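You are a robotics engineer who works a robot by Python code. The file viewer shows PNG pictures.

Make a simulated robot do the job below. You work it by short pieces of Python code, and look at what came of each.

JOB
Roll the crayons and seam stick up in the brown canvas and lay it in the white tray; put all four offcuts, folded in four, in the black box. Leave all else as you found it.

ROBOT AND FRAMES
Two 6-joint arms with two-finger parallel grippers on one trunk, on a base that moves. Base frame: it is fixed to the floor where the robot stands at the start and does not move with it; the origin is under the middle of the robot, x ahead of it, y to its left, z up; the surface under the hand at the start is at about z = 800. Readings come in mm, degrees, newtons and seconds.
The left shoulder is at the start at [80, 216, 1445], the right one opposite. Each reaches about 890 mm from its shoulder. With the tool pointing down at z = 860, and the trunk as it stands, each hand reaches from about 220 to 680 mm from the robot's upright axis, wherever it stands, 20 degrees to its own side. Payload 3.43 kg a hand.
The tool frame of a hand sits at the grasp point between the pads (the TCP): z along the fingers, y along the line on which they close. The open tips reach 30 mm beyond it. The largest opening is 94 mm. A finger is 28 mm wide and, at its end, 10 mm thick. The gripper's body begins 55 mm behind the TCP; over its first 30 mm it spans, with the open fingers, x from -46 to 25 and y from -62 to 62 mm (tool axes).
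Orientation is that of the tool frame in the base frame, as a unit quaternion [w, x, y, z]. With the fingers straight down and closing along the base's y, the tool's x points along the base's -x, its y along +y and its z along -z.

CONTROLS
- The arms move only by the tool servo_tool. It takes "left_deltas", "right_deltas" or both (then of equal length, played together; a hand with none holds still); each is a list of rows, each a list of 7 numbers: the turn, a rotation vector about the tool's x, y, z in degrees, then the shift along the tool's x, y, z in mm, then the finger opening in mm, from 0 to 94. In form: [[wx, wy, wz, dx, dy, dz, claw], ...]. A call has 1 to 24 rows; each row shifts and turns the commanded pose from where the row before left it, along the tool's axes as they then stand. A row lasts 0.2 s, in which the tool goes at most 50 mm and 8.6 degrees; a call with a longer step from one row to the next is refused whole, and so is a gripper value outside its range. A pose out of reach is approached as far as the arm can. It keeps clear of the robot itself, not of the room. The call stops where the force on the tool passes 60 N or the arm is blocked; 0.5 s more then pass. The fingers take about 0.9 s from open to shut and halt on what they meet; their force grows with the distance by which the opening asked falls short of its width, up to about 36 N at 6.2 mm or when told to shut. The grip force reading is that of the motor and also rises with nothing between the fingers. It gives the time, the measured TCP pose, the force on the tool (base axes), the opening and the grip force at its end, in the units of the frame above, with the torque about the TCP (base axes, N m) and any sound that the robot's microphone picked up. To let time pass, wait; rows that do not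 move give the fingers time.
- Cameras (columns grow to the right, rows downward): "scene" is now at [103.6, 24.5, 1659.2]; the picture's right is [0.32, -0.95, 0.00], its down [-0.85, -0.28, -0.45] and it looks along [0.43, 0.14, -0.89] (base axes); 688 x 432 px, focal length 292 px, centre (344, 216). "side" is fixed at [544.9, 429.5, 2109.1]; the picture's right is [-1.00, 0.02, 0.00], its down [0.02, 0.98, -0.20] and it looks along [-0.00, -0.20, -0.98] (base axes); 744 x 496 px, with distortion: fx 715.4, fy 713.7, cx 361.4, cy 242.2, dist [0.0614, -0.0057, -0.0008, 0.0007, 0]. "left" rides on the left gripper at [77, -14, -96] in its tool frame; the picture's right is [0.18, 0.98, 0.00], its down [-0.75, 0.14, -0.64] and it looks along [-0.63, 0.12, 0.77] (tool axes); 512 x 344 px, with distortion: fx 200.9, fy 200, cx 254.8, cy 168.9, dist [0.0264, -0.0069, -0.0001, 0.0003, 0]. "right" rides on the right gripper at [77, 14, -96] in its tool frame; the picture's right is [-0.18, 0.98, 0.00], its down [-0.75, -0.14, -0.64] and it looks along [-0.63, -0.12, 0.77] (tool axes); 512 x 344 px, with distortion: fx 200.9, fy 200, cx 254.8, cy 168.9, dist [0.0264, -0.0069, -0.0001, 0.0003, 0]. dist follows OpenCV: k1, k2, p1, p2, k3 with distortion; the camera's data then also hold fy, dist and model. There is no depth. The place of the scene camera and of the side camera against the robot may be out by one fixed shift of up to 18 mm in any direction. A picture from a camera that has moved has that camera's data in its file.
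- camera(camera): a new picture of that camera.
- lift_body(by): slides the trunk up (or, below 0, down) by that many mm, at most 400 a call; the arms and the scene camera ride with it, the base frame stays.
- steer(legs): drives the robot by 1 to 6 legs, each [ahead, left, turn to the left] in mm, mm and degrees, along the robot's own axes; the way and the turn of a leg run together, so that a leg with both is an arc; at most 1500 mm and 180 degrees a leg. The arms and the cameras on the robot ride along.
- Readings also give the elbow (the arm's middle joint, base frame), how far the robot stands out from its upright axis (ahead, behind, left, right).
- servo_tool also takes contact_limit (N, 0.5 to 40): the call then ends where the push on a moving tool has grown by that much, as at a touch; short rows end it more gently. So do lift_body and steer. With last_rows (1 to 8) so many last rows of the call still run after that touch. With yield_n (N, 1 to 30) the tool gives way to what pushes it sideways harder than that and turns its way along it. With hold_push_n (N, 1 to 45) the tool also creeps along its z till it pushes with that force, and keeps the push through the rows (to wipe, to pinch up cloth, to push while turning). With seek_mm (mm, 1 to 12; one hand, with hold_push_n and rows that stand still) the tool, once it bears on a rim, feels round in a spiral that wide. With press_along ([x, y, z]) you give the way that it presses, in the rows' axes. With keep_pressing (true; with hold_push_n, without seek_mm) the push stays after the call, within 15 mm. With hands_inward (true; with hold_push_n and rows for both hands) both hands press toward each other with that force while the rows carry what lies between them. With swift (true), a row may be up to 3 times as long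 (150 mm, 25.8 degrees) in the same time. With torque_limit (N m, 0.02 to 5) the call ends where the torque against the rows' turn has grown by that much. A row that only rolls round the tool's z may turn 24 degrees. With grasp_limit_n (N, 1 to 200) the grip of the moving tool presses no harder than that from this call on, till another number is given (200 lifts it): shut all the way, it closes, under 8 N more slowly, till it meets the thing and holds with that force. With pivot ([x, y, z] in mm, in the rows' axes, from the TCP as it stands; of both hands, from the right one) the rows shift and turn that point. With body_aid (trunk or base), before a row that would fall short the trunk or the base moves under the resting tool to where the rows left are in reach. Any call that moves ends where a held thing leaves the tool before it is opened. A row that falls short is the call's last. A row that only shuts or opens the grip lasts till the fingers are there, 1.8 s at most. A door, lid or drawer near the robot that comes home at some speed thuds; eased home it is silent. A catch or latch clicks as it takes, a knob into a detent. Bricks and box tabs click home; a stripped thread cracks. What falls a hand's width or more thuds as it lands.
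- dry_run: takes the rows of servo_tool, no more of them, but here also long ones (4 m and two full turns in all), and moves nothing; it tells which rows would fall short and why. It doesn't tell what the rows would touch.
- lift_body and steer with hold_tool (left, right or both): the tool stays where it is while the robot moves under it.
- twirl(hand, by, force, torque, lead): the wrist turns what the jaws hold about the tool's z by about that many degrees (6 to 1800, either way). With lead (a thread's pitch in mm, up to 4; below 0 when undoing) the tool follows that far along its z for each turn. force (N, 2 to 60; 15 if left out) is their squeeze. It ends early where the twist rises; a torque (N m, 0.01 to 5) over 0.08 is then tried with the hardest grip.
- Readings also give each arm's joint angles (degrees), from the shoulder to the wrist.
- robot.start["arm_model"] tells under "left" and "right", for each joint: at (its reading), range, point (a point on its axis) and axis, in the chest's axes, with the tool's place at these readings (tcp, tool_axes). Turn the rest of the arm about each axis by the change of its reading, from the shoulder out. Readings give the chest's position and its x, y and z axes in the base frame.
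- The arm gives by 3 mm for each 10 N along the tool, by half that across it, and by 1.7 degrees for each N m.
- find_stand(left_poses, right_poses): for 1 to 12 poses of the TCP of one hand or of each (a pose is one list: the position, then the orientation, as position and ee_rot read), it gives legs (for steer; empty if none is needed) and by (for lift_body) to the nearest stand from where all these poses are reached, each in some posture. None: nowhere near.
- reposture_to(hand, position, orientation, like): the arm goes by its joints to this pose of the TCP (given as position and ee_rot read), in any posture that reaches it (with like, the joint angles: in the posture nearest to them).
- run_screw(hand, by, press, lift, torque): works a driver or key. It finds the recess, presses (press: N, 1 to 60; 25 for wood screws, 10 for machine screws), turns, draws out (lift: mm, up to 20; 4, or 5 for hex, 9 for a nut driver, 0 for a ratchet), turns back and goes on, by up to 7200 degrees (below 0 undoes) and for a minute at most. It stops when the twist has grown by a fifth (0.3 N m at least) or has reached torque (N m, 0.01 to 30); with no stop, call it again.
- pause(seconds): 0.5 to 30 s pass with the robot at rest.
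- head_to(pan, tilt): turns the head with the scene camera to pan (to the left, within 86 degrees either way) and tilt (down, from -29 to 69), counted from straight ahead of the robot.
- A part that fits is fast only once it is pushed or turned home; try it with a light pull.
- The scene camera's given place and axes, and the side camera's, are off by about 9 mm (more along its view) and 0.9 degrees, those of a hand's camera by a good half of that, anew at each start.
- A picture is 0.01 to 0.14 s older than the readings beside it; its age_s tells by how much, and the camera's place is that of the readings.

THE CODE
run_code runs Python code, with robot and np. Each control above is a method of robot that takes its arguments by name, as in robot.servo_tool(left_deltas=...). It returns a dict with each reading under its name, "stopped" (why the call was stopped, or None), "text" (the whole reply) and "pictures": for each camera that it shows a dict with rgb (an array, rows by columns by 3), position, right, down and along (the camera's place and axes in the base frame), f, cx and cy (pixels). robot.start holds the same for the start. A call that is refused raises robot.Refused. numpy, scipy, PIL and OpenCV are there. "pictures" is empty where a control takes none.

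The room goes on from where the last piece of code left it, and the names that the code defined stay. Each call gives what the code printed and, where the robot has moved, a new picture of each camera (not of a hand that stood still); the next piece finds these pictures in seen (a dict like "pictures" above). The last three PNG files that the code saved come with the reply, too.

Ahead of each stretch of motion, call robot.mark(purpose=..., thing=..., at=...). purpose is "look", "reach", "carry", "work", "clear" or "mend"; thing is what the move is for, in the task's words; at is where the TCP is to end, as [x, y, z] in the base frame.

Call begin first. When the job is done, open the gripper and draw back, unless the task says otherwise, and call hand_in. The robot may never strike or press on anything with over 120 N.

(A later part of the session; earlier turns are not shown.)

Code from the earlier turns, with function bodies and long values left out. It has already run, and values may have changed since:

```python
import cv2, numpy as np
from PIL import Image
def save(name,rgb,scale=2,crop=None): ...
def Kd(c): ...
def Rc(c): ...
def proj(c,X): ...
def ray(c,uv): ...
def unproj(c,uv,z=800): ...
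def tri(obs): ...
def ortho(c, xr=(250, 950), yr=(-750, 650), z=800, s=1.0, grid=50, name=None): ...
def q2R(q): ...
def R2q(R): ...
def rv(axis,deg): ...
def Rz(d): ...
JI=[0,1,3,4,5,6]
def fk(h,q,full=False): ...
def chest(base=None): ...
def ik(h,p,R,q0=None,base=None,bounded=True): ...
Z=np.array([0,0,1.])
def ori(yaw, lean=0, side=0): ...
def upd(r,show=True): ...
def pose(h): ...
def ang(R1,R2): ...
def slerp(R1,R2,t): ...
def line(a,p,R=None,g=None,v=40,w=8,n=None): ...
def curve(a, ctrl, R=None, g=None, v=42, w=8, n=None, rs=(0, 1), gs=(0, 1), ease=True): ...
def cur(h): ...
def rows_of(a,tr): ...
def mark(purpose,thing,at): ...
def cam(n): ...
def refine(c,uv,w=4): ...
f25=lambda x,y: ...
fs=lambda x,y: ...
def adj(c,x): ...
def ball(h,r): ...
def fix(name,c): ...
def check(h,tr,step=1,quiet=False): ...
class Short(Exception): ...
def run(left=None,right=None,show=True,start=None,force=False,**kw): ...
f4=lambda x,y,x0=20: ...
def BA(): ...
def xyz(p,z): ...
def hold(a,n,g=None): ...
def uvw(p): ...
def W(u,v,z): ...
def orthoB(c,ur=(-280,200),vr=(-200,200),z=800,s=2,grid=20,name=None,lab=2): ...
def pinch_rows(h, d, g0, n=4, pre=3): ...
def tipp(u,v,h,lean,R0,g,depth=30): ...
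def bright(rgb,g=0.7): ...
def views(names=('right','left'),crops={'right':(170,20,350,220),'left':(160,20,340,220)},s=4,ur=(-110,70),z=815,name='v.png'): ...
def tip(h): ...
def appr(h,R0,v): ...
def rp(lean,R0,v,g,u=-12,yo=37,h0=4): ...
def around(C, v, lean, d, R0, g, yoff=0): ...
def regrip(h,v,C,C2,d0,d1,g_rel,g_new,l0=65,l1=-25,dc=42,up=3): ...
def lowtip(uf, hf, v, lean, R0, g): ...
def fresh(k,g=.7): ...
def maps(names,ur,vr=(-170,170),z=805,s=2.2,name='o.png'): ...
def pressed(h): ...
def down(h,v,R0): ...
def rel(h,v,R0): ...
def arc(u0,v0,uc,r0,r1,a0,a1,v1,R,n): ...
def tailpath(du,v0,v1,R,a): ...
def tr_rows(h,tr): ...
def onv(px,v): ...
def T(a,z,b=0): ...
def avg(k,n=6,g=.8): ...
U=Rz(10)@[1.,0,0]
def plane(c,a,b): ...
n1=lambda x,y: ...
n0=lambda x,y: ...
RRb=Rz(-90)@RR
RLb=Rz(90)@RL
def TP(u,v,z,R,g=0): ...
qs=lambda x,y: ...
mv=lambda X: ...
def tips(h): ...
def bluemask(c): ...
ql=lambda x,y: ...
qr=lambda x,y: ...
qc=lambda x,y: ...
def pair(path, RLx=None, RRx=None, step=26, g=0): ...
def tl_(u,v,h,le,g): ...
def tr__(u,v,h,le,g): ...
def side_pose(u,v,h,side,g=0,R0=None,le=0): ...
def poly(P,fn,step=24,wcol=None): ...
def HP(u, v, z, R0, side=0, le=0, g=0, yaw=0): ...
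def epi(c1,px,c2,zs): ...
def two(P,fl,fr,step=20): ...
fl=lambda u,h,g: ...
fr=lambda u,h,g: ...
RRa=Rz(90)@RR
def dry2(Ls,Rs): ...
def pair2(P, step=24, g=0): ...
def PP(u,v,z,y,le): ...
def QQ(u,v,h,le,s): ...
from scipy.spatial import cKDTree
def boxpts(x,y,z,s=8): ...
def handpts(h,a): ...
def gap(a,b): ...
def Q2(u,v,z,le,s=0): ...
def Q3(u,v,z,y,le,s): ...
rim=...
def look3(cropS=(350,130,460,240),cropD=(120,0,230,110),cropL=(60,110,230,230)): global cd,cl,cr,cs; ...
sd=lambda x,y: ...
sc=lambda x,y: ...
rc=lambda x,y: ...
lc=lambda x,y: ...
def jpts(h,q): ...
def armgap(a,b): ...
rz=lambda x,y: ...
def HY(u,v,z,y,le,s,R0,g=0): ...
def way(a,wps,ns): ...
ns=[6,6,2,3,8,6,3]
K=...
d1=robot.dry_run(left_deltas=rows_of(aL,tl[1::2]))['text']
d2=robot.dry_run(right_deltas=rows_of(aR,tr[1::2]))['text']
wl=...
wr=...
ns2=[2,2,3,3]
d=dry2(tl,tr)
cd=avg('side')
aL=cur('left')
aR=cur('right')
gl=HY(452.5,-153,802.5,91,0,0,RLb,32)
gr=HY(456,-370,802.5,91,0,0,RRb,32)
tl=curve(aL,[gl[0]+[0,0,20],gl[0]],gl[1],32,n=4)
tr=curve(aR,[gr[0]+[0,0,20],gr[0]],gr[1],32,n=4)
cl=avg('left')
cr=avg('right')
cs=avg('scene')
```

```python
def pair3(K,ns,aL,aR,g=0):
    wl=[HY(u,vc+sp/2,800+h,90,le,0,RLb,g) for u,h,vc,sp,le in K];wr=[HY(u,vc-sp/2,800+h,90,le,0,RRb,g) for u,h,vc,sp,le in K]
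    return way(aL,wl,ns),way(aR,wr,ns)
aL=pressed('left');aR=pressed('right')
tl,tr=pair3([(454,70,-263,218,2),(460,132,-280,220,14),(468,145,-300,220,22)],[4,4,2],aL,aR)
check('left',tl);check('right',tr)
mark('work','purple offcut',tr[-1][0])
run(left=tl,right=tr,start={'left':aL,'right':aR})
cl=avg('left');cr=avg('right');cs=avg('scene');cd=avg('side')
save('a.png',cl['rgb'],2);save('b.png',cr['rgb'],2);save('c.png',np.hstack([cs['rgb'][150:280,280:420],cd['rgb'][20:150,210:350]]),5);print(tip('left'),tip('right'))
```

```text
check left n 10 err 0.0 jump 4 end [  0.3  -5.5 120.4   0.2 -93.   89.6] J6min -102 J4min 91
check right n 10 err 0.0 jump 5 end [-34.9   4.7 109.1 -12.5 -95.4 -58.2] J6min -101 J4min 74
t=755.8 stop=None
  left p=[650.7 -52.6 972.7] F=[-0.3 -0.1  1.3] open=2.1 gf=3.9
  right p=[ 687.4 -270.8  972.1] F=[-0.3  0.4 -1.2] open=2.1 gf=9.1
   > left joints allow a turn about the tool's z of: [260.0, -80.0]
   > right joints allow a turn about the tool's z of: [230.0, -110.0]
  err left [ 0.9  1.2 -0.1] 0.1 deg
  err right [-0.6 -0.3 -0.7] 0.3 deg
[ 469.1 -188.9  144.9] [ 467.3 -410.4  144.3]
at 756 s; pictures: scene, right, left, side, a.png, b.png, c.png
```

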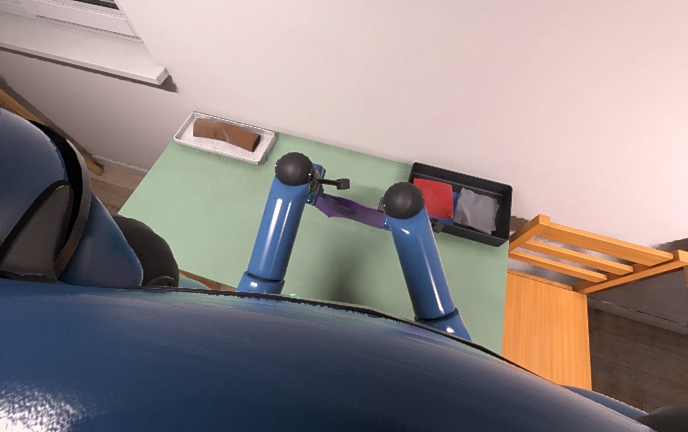

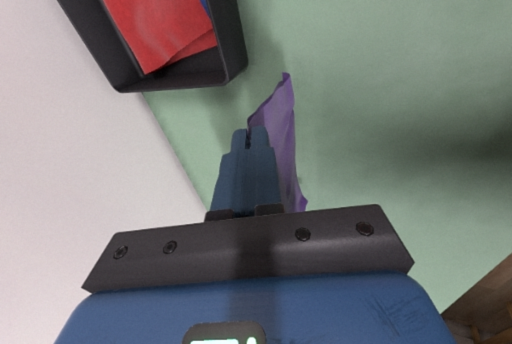

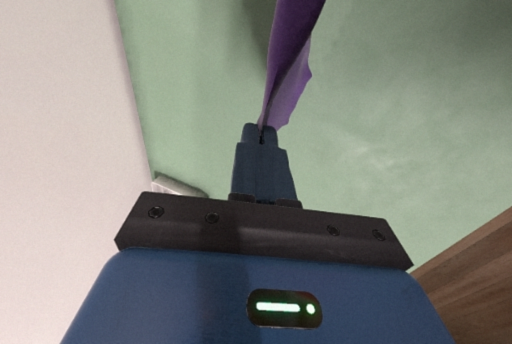

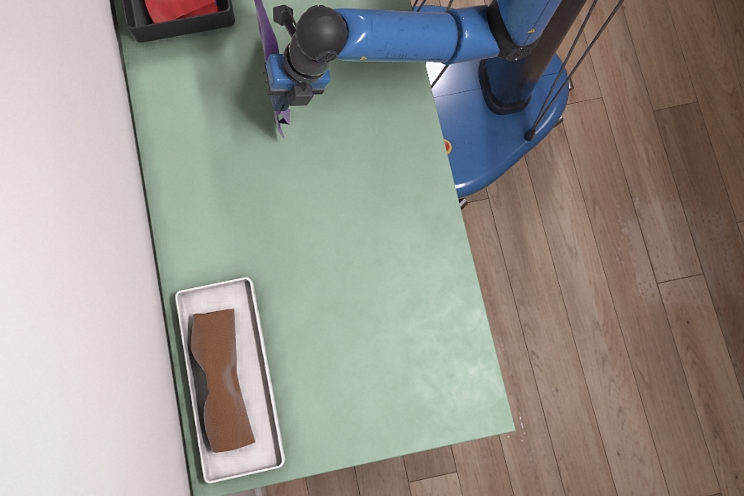

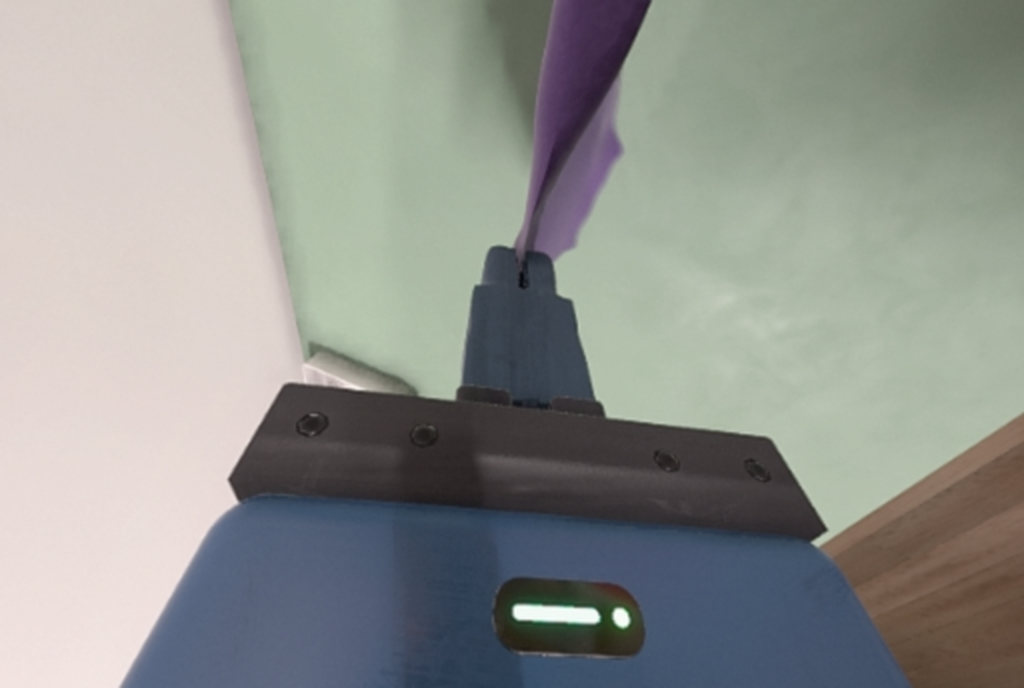

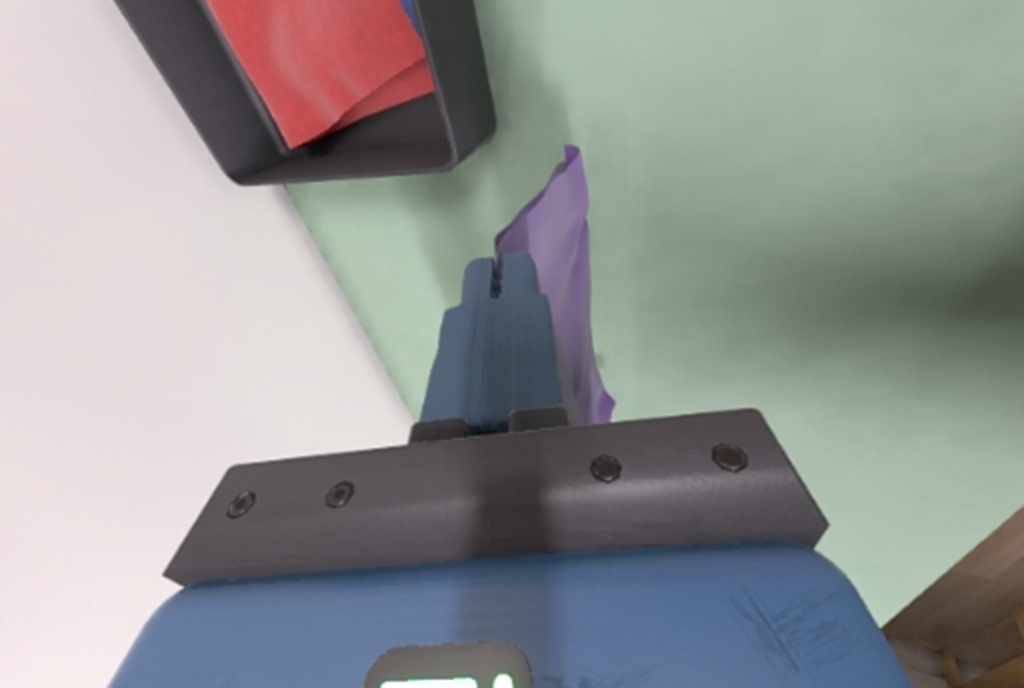

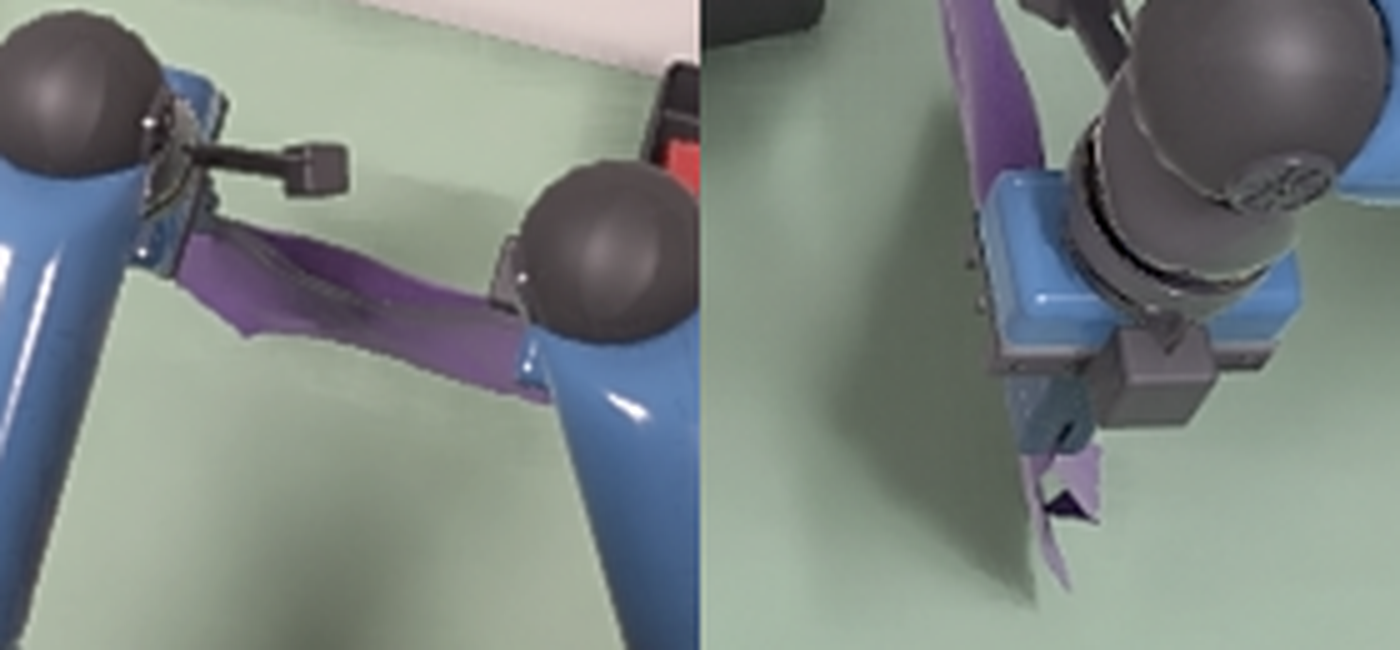

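```python
cd=avg('side',12);cs=avg('scene',12);cl=avg('left',8);cr=avg('right',8)
save('a.png',cd['rgb'],20,(262,100,307,148));save('b.png',cs['rgb'],16,(305,185,365,230))
save('c.png',np.hstack([cl['rgb'][50:150,245:335],cr['rgb'][125:225,255:345]]),8)
```

```text
at 756 s; pictures: a.png, b.png, c.png
```

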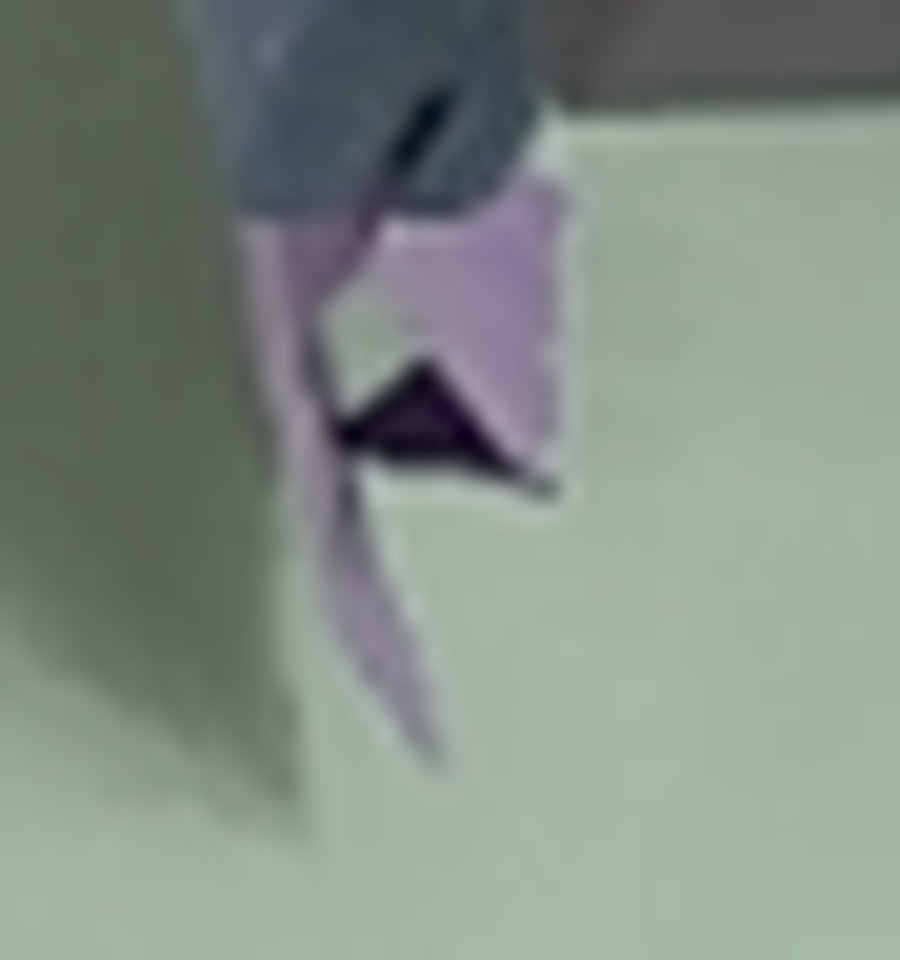

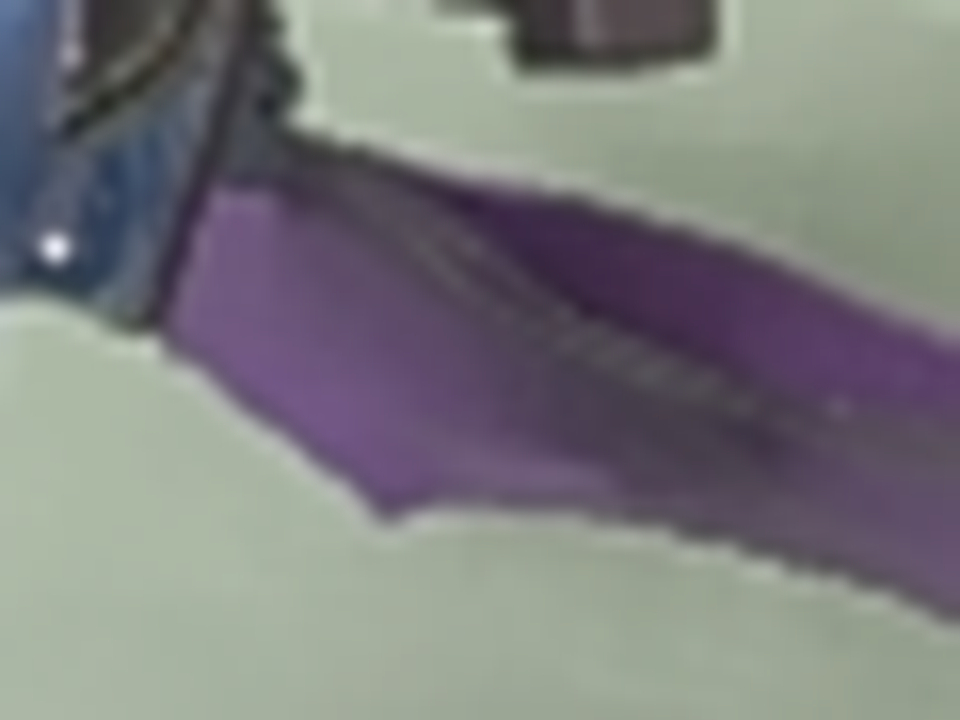

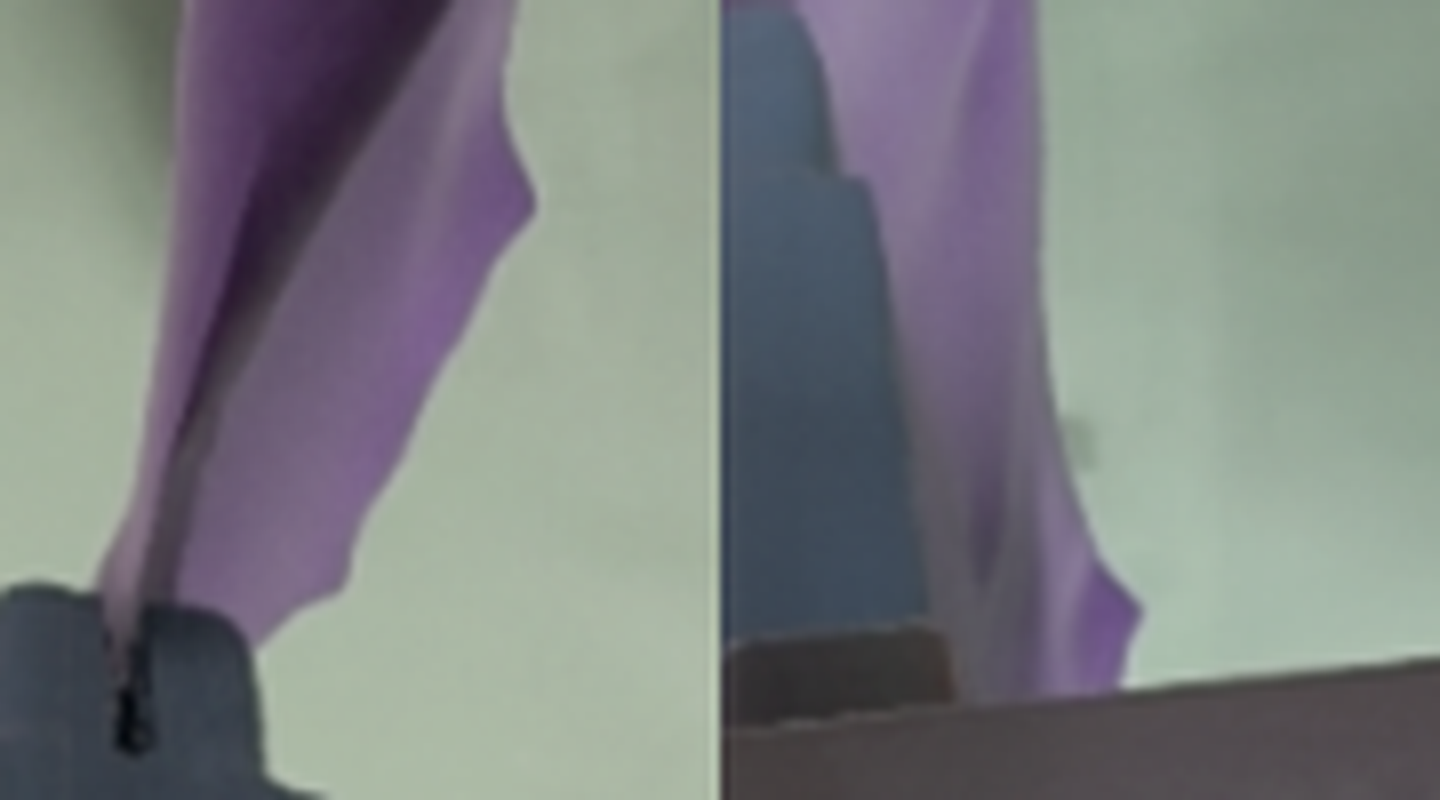

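```python
aL=cur('left');aR=cur('right')
off=[(30,8),(-15,0),(25,8),(0,0)]
tl=[(aL[0]+du*U+dz*Z,aL[1],0) for du,dz in off];tr=[(aR[0]+du*U+dz*Z,aR[1],0) for du,dz in off]
mark('mend','purple offcut',tr[-1][0])
run(left=tl,right=tr)
cd=avg('side',8);cs=avg('scene',8);cl=avg('left',4);cr=avg('right',4)
save('a.png',cd['rgb'],20,(262,100,307,148));save('b.png',cs['rgb'],10,(305,185,395,240))
save('c.png',np.hstack([cl['rgb'][50:150,245:335],cr['rgb'][60:160,235:325]]),8)
```

```text
t=757.7 stop=None
  left p=[650.1 -53.2 972.9] F=[-0.4  0.1  1.8] open=2.1 gf=4.4
  right p=[ 687.3 -271.1  972.7] F=[ 1.   0.2 -0.5] open=2.1 gf=9.1
   > left joints allow a turn about the tool's z of: [260.0, -80.0]
   > right joints allow a turn about the tool's z of: [230.0, -110.0]
  err left [-0.6 -0.6  0.2] 0.2 deg
  err right [-0.1 -0.3  0.6] 0.0 deg
at 760 s; pictures: scene, side, a.png, b.png, c.png
```

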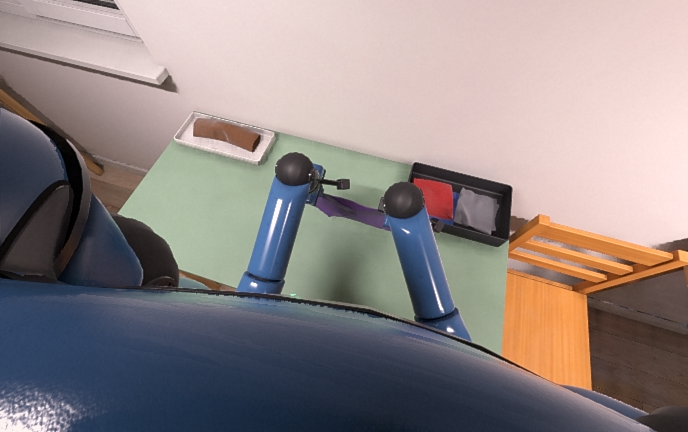

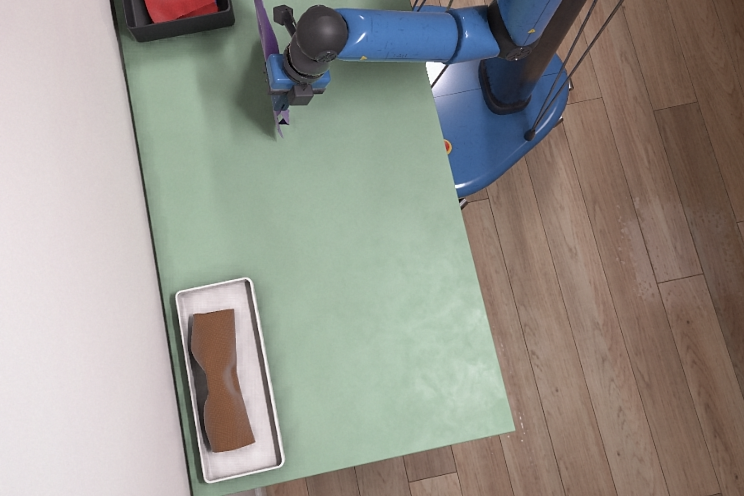

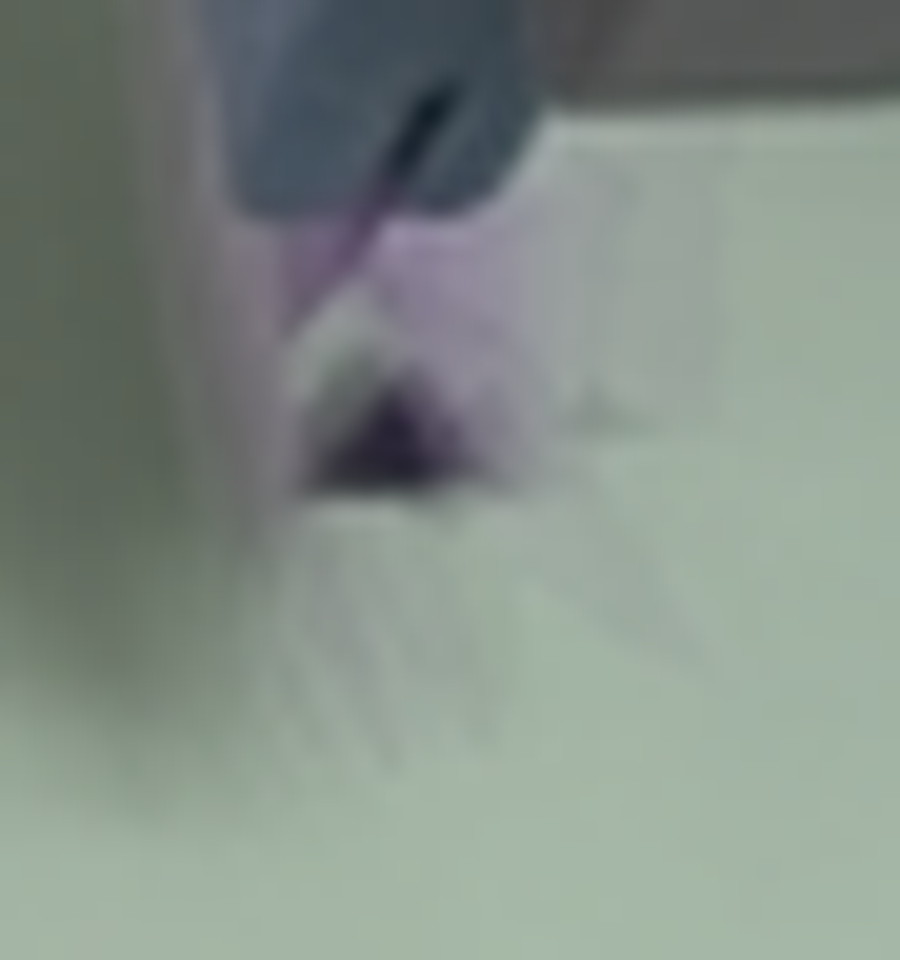

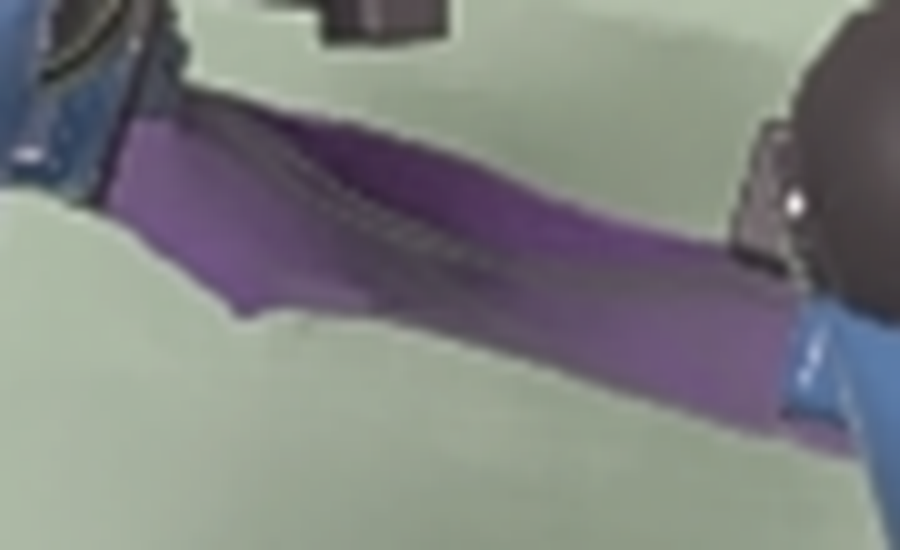

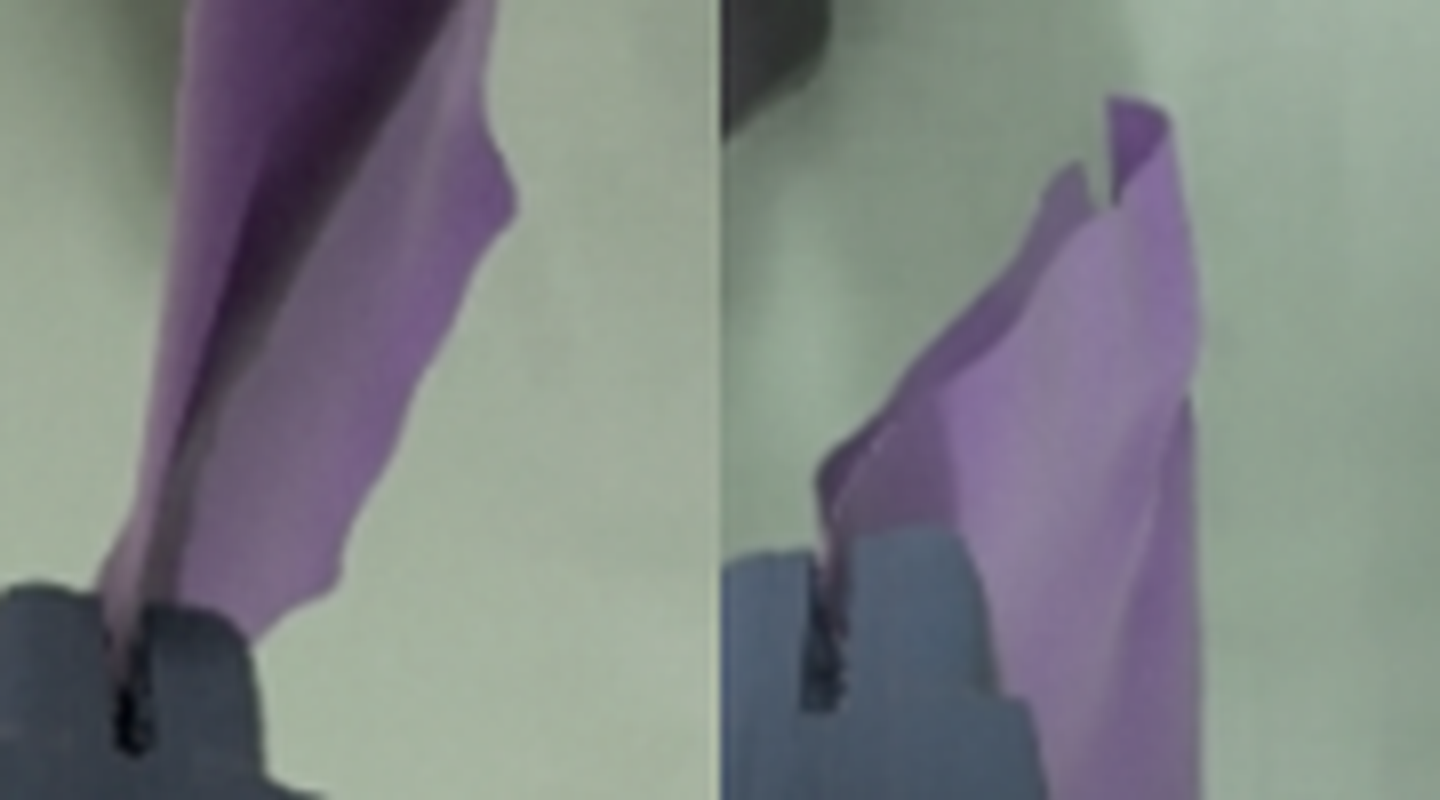

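```python
aL=cur('left');aR=cur('right')
tl,tr=pair3([(498,128,-295,220,22),(498,104,-295,220,23),(445,92,-297,220,27),(364,28,-300,220,35),(338,11,-300,220,36)],[2,2,3,5,2],aL,aR)
d=dry2(tl,tr);print(d,min(cKDTree(rim).query(uvw(handpts('right',a)))[0].min() for a in tr))
assert 'every row' in d
mark('work','purple offcut',tr[-1][0])
run(left=tl,right=tr)
cd=avg('side',8);cs=avg('scene',8);cl=avg('left',4);cr=avg('right',4)
save('a.png',cd['rgb'],7,(250,0,400,150));save('b.png',cl['rgb'],2);save('c.png',cr['rgb'],2)
```

```text
every row is in reach 52.80225692808375
t=763.0 stop=None
  left p=[514.5 -77.4 835.2] F=[0.3 0.1 2.1] open=2.1 gf=3.5
  right p=[ 553.1 -293.9  834.9] F=[ 0.3  1.3 -0.6] open=2.1 gf=9.2
   > left joints allow a turn about the tool's z of: [260.0, -80.0]
   > right joints allow a turn about the tool's z of: [190.0, -150.0]
  err left [-1.   0.1 -0.1] 0.4 deg
  err right [-0.6  0.2 -0.4] 0.2 deg
at 763 s; pictures: scene, right, left, side, a.png, b.png, c.png
```

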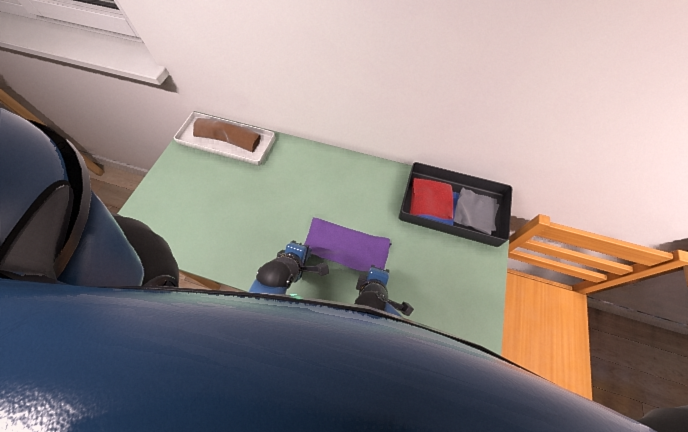

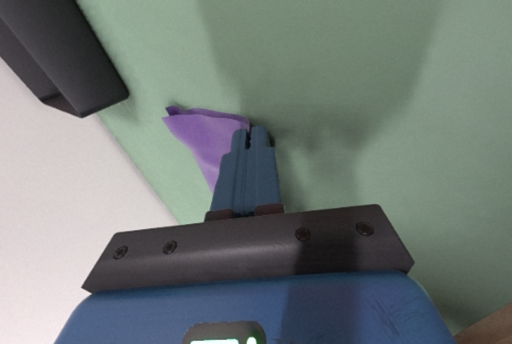

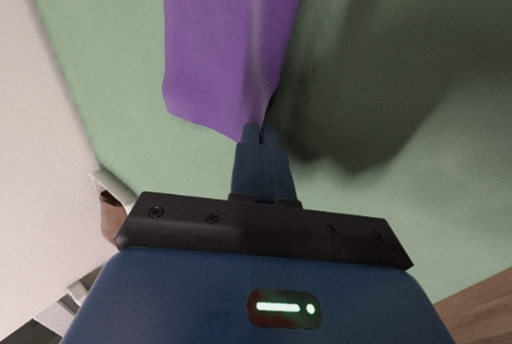

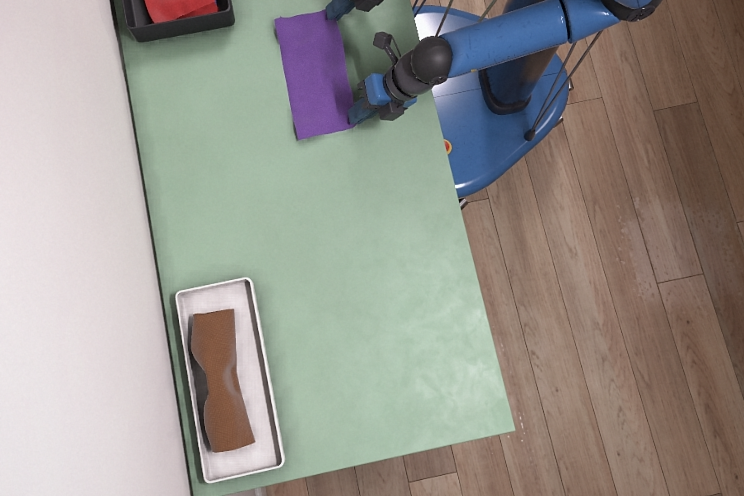

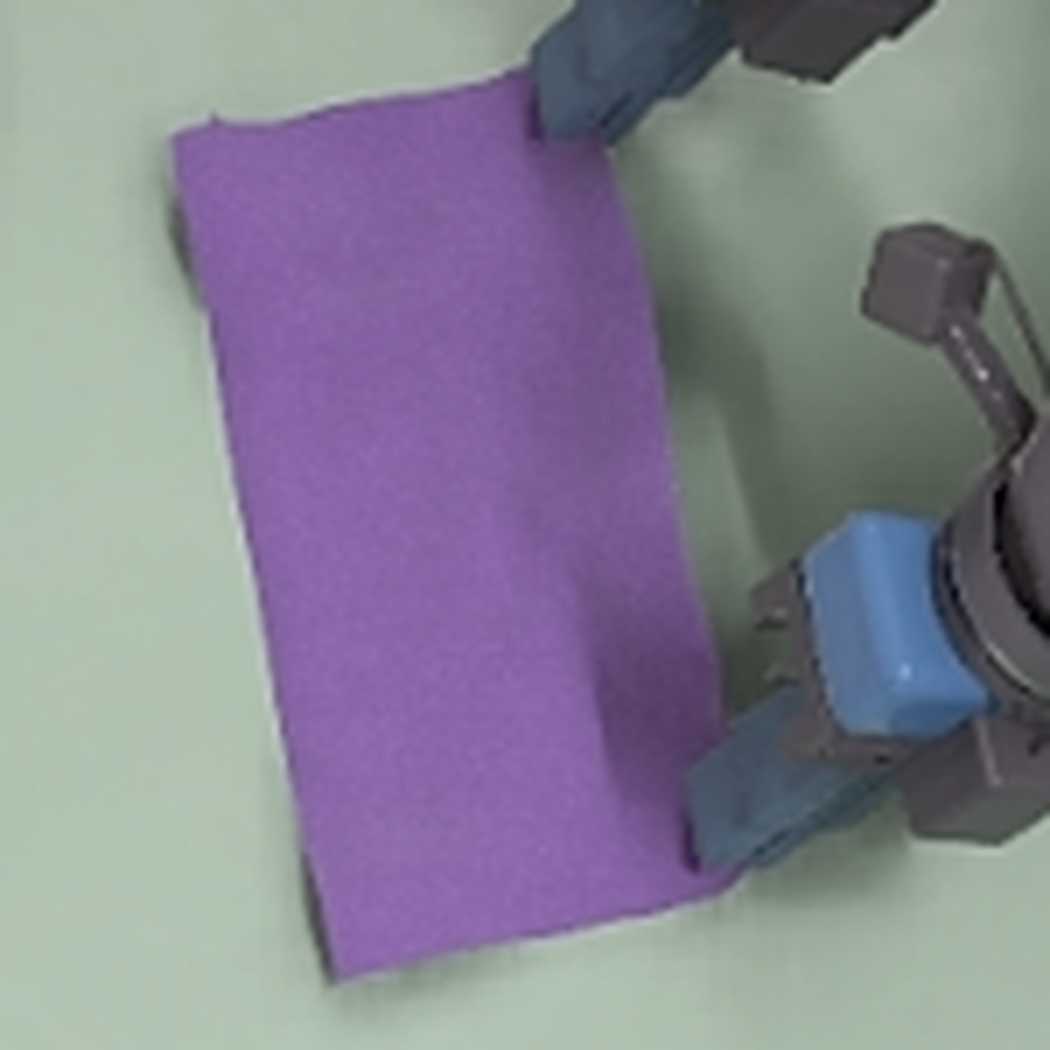

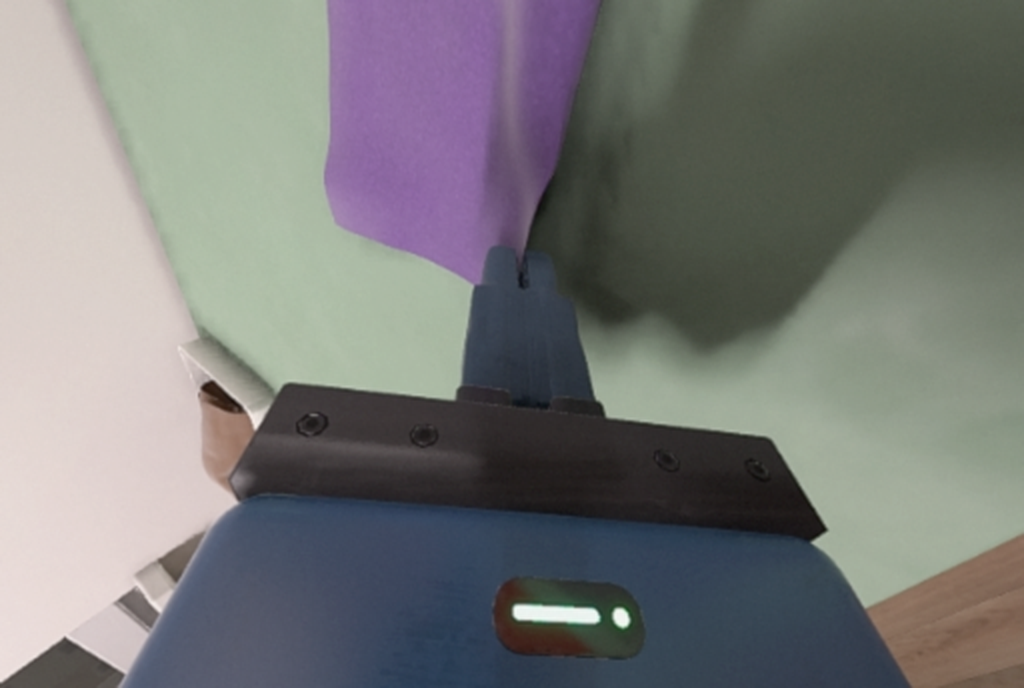

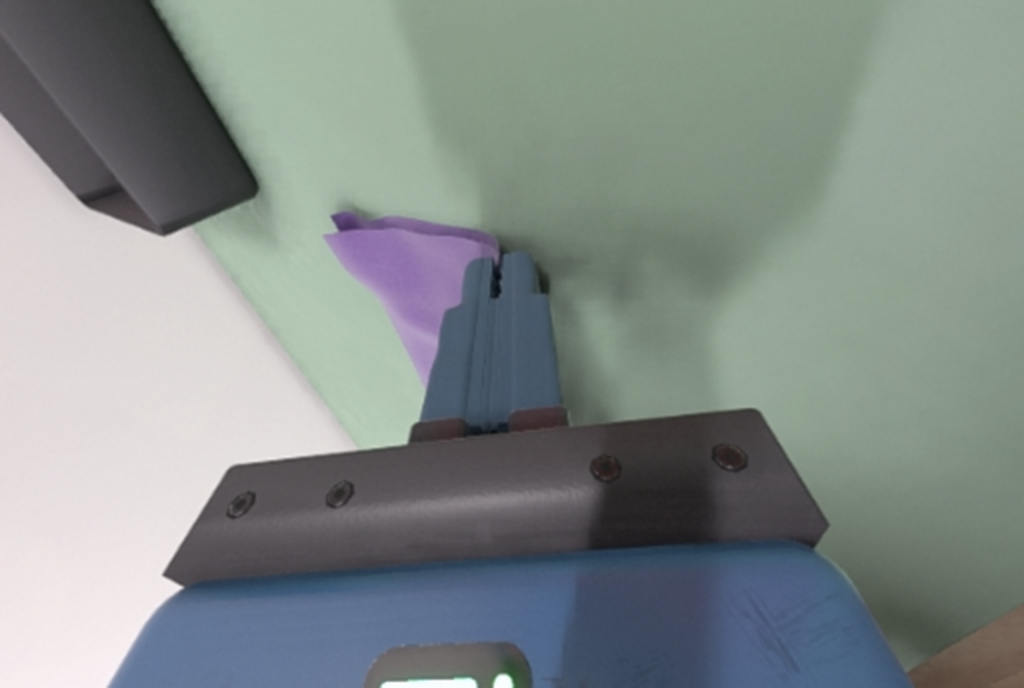

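```python
save('a.png',cd['rgb'],20,(280,108,325,148));save('b.png',cs['rgb'],20,(298,208,343,245));save('c.png',cl['rgb'],10,(150,60,250,150))
sd=lambda x,y:(250+x/7-.5,y/7-.5)
X,e=tri([(cd,sd(337,982)),(cl,(167.3,111))]);print(uvw(X),e)
X,e=tri([(cd,sd(172,135)),(cr,(162,117.5))]);print(uvw(X),e)
X,e=tri([(cd,sd(213,115)),(cr,(165.5,107))]);print(uvw(X),e)
```

```text
[[ 449.9 -167.2  808. ]] [array([-0.3, -0.3]), array([0.5, 0.7])]
[[ 448.3 -418.3  814.8]] [array([0.3, 0.4]), array([-0.9, -0.5])]
[[ 437.  -427.1  810.2]] [array([-0.5, -0.6]), array([1.5, 0.9])]
at 763 s; pictures: a.png, b.png, c.png
```

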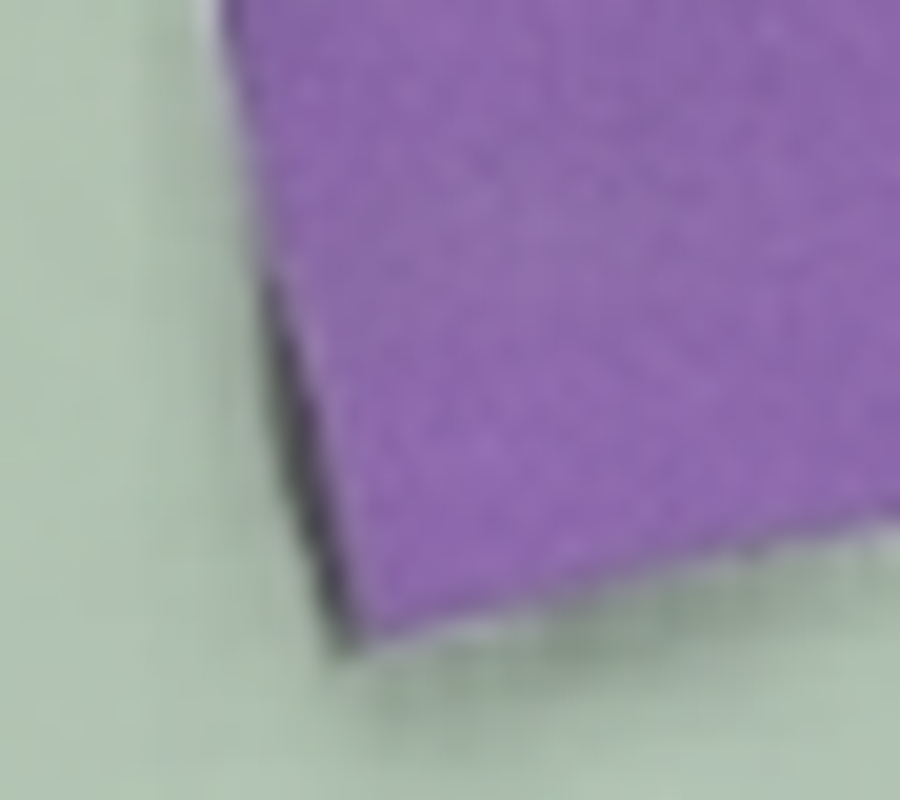

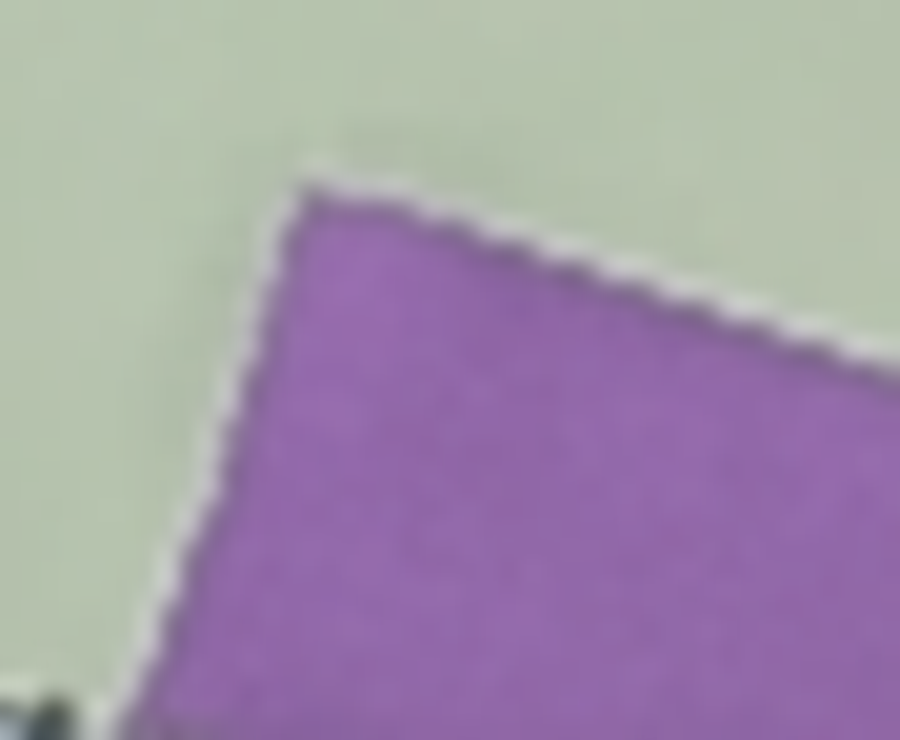

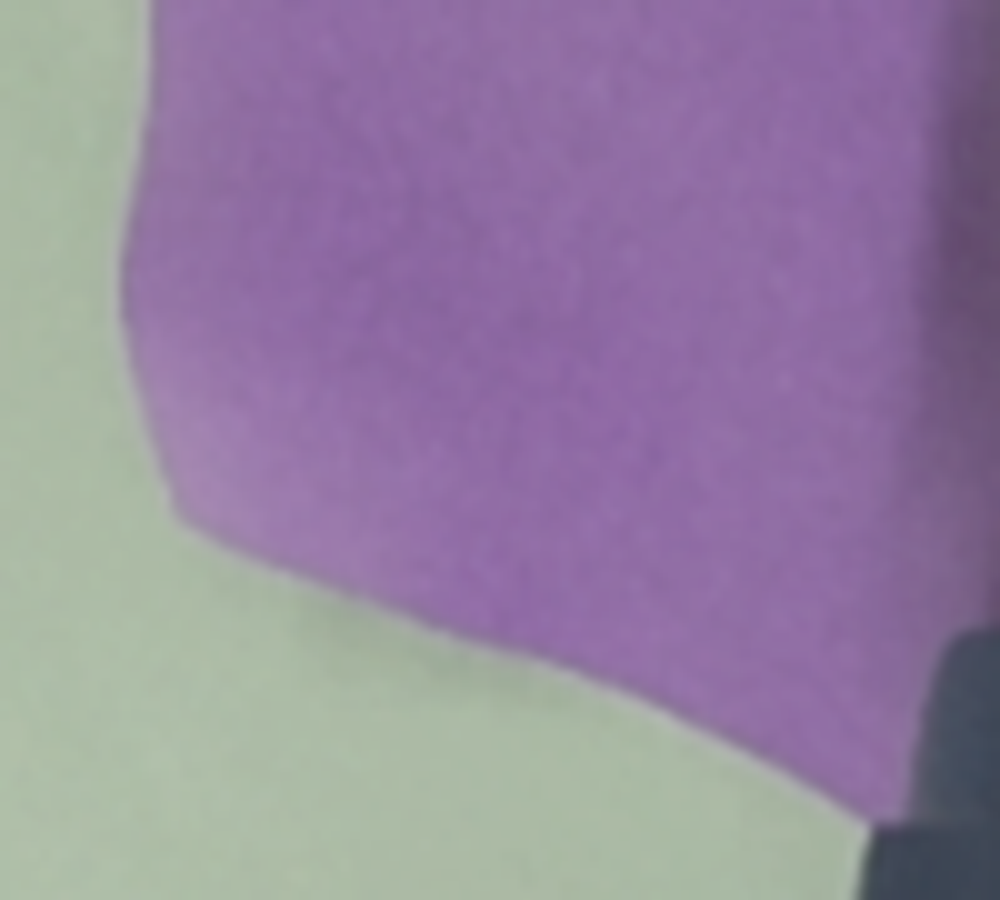

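```python
for leL,leR,du,zl in ((30,-3,49,834),(36,-6,40,830),(36,-8,38,830),(38,-10,36,828),(34,-10,38,830),(34,-12,36,830)):
    a=HP(349,-298,zl,RLb,0,leL,3);b=HP(349+du,-298,802,RRa,0,leR,76)
    print(leL,leR,du,round(gap(a,b),1),round(armgap(a,b)),ik('left',*a[:2])[0][JI].round(),ik('right',*b[:2],q0=[-44,18,0,70,0,-90,-135])[0][JI].round(),round(uvw(handpts('left',HP(349,-298,809,RLb,0,leL,40)))[:,2].min(),1))
Image.fromarray(np.hstack([orthoB(c,(290,490),(-460,-140),z=803,s=2.2,grid=10,lab=4) for c in (cd,cs)])).save('a.png')
```

```text
30 -3 49 13.1 104 [-34. -26. 114. -18. -64.  39.] [ -44.   19.   67.    2.  -88. -136.] 802.0
36 -6 40 19.6 108 [-38. -28. 112. -26. -57.  47.] [ -44.   19.   66.    4.  -90. -136.] 800.8
36 -8 38 21.5 109 [-38. -28. 112. -26. -57.  47.] [ -43.   20.   65.    5.  -91. -137.] 800.8
38 -10 36 26.8 113 [-39. -29. 111. -28. -55.  50.] [ -43.   21.   63.    7.  -92. -137.] 800.4
34 -10 38 22.3 110 [-37. -28. 113. -23. -59.  44.] [ -43.   21.   63.    7.  -92. -137.] 801.2
34 -12 36 24.4 112 [-37. -28. 113. -23. -59.  44.] [ -42.   22.   61.    8.  -92. -138.] 801.2
at 763 s; pictures: a.png
```

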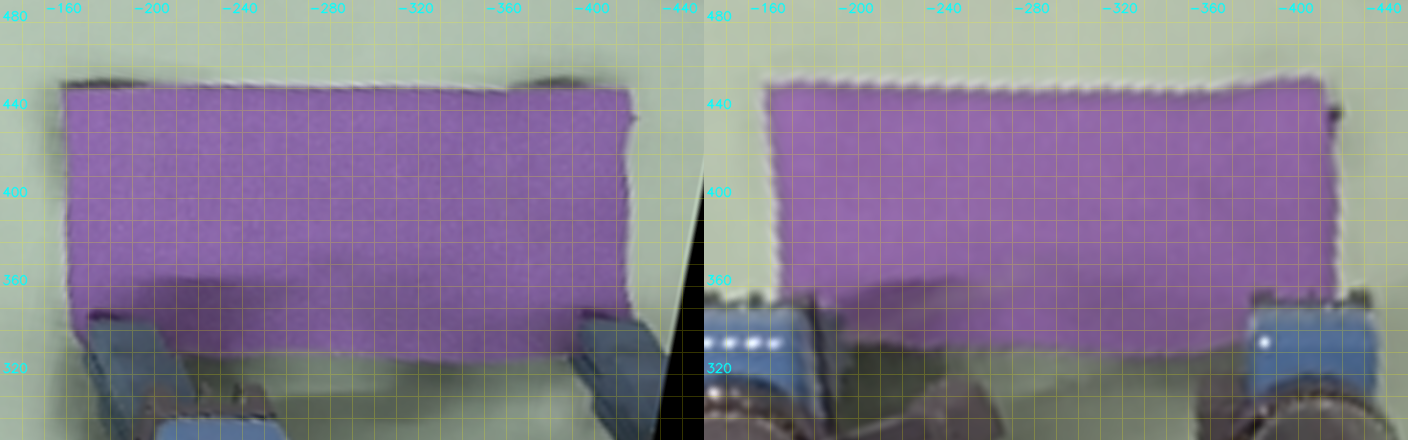

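```python
aL=cur('left');aR=cur('right')
t1l,t1r=pair3([(322,26,-300,222,35),(314,58,-300,222,30)],[1,2],aL[:2]+(17,),aR[:2]+(17,),g=17)
pL,R_L,_=HP(348,-297.5,832,RLb,0,33,40);pR,R_R,_=HP(392,-297,875,RRa,0,-8,76)
tl=hold(aL,3,17)+t1l+curve(t1l[-1],[W(300,-215,930),pL+[0,0,50],pL],R_L,40,n=15,rs=(0,.85))
tr=hold(aR,3,17)+t1r+curve(t1r[-1],[W(370,-450,945),W(430,-370,930),pR],R_R,76,n=15,rs=(0,.85))
check('left',tl);check('right',tr);print(np.round([gap(a,b) for a,b in zip(tl,tr)]),min(armgap(a,b) for a,b in zip(tl,tr)));d=dry2(tl,tr);print(d)
assert 'every row' in d and min(gap(a,b) for a,b in zip(tl,tr))>20
mark('reach','purple offcut',pL)
run(left=tl,right=tr)
cl=avg('left');cr=avg('right');cd=avg('side')
Image.fromarray(np.hstack([orthoB(c,(290,490),(-450,-150),z=803,s=2.4,grid=10,lab=2) for c in (cd,cr)])).save('a.png')
save('b.png',cl['rgb'],2);save('c.png',cr['rgb'],2)
```

```text
check left n 21 err 0.0 jump 6 end [-36.2 -27.6 113.6 -21.7 -60.2  42.6] J6min -65 J4min 112
check right n 21 err 0.0 jump 12 end [ -43.    19.8   78.5    5.6 -104.2 -135.8] J6min -106 J4min 79
[78. 78. 78. 79. 79. 79. 77. 77. 81. 88. 89. 80. 69. 47. 29. 20. 20. 28. 37. 36. 35.] 124.82448748576122
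every row is in reach
t=768.6 stop=None
  left p=[ 545.9 -181.8  856.1] F=[-1.4  0.6  2.9] open=41.0 gf=0.1
  right p=[ 609.4 -169.5  904.1] F=[1.3 0.6 1. ] open=76.0 gf=0.0
   > left joints allow a turn about the tool's z of: [210.0, -130.0]
   > right joints allow a turn about the tool's z of: [300.0, -30.0]
  err left [ 0.6 -0.4 -1.1] 0.5 deg
  err right [ 0.7  0.2 -0.6] 0.4 deg
at 769 s; pictures: scene, right, left, side, a.png, b.png, c.png
```

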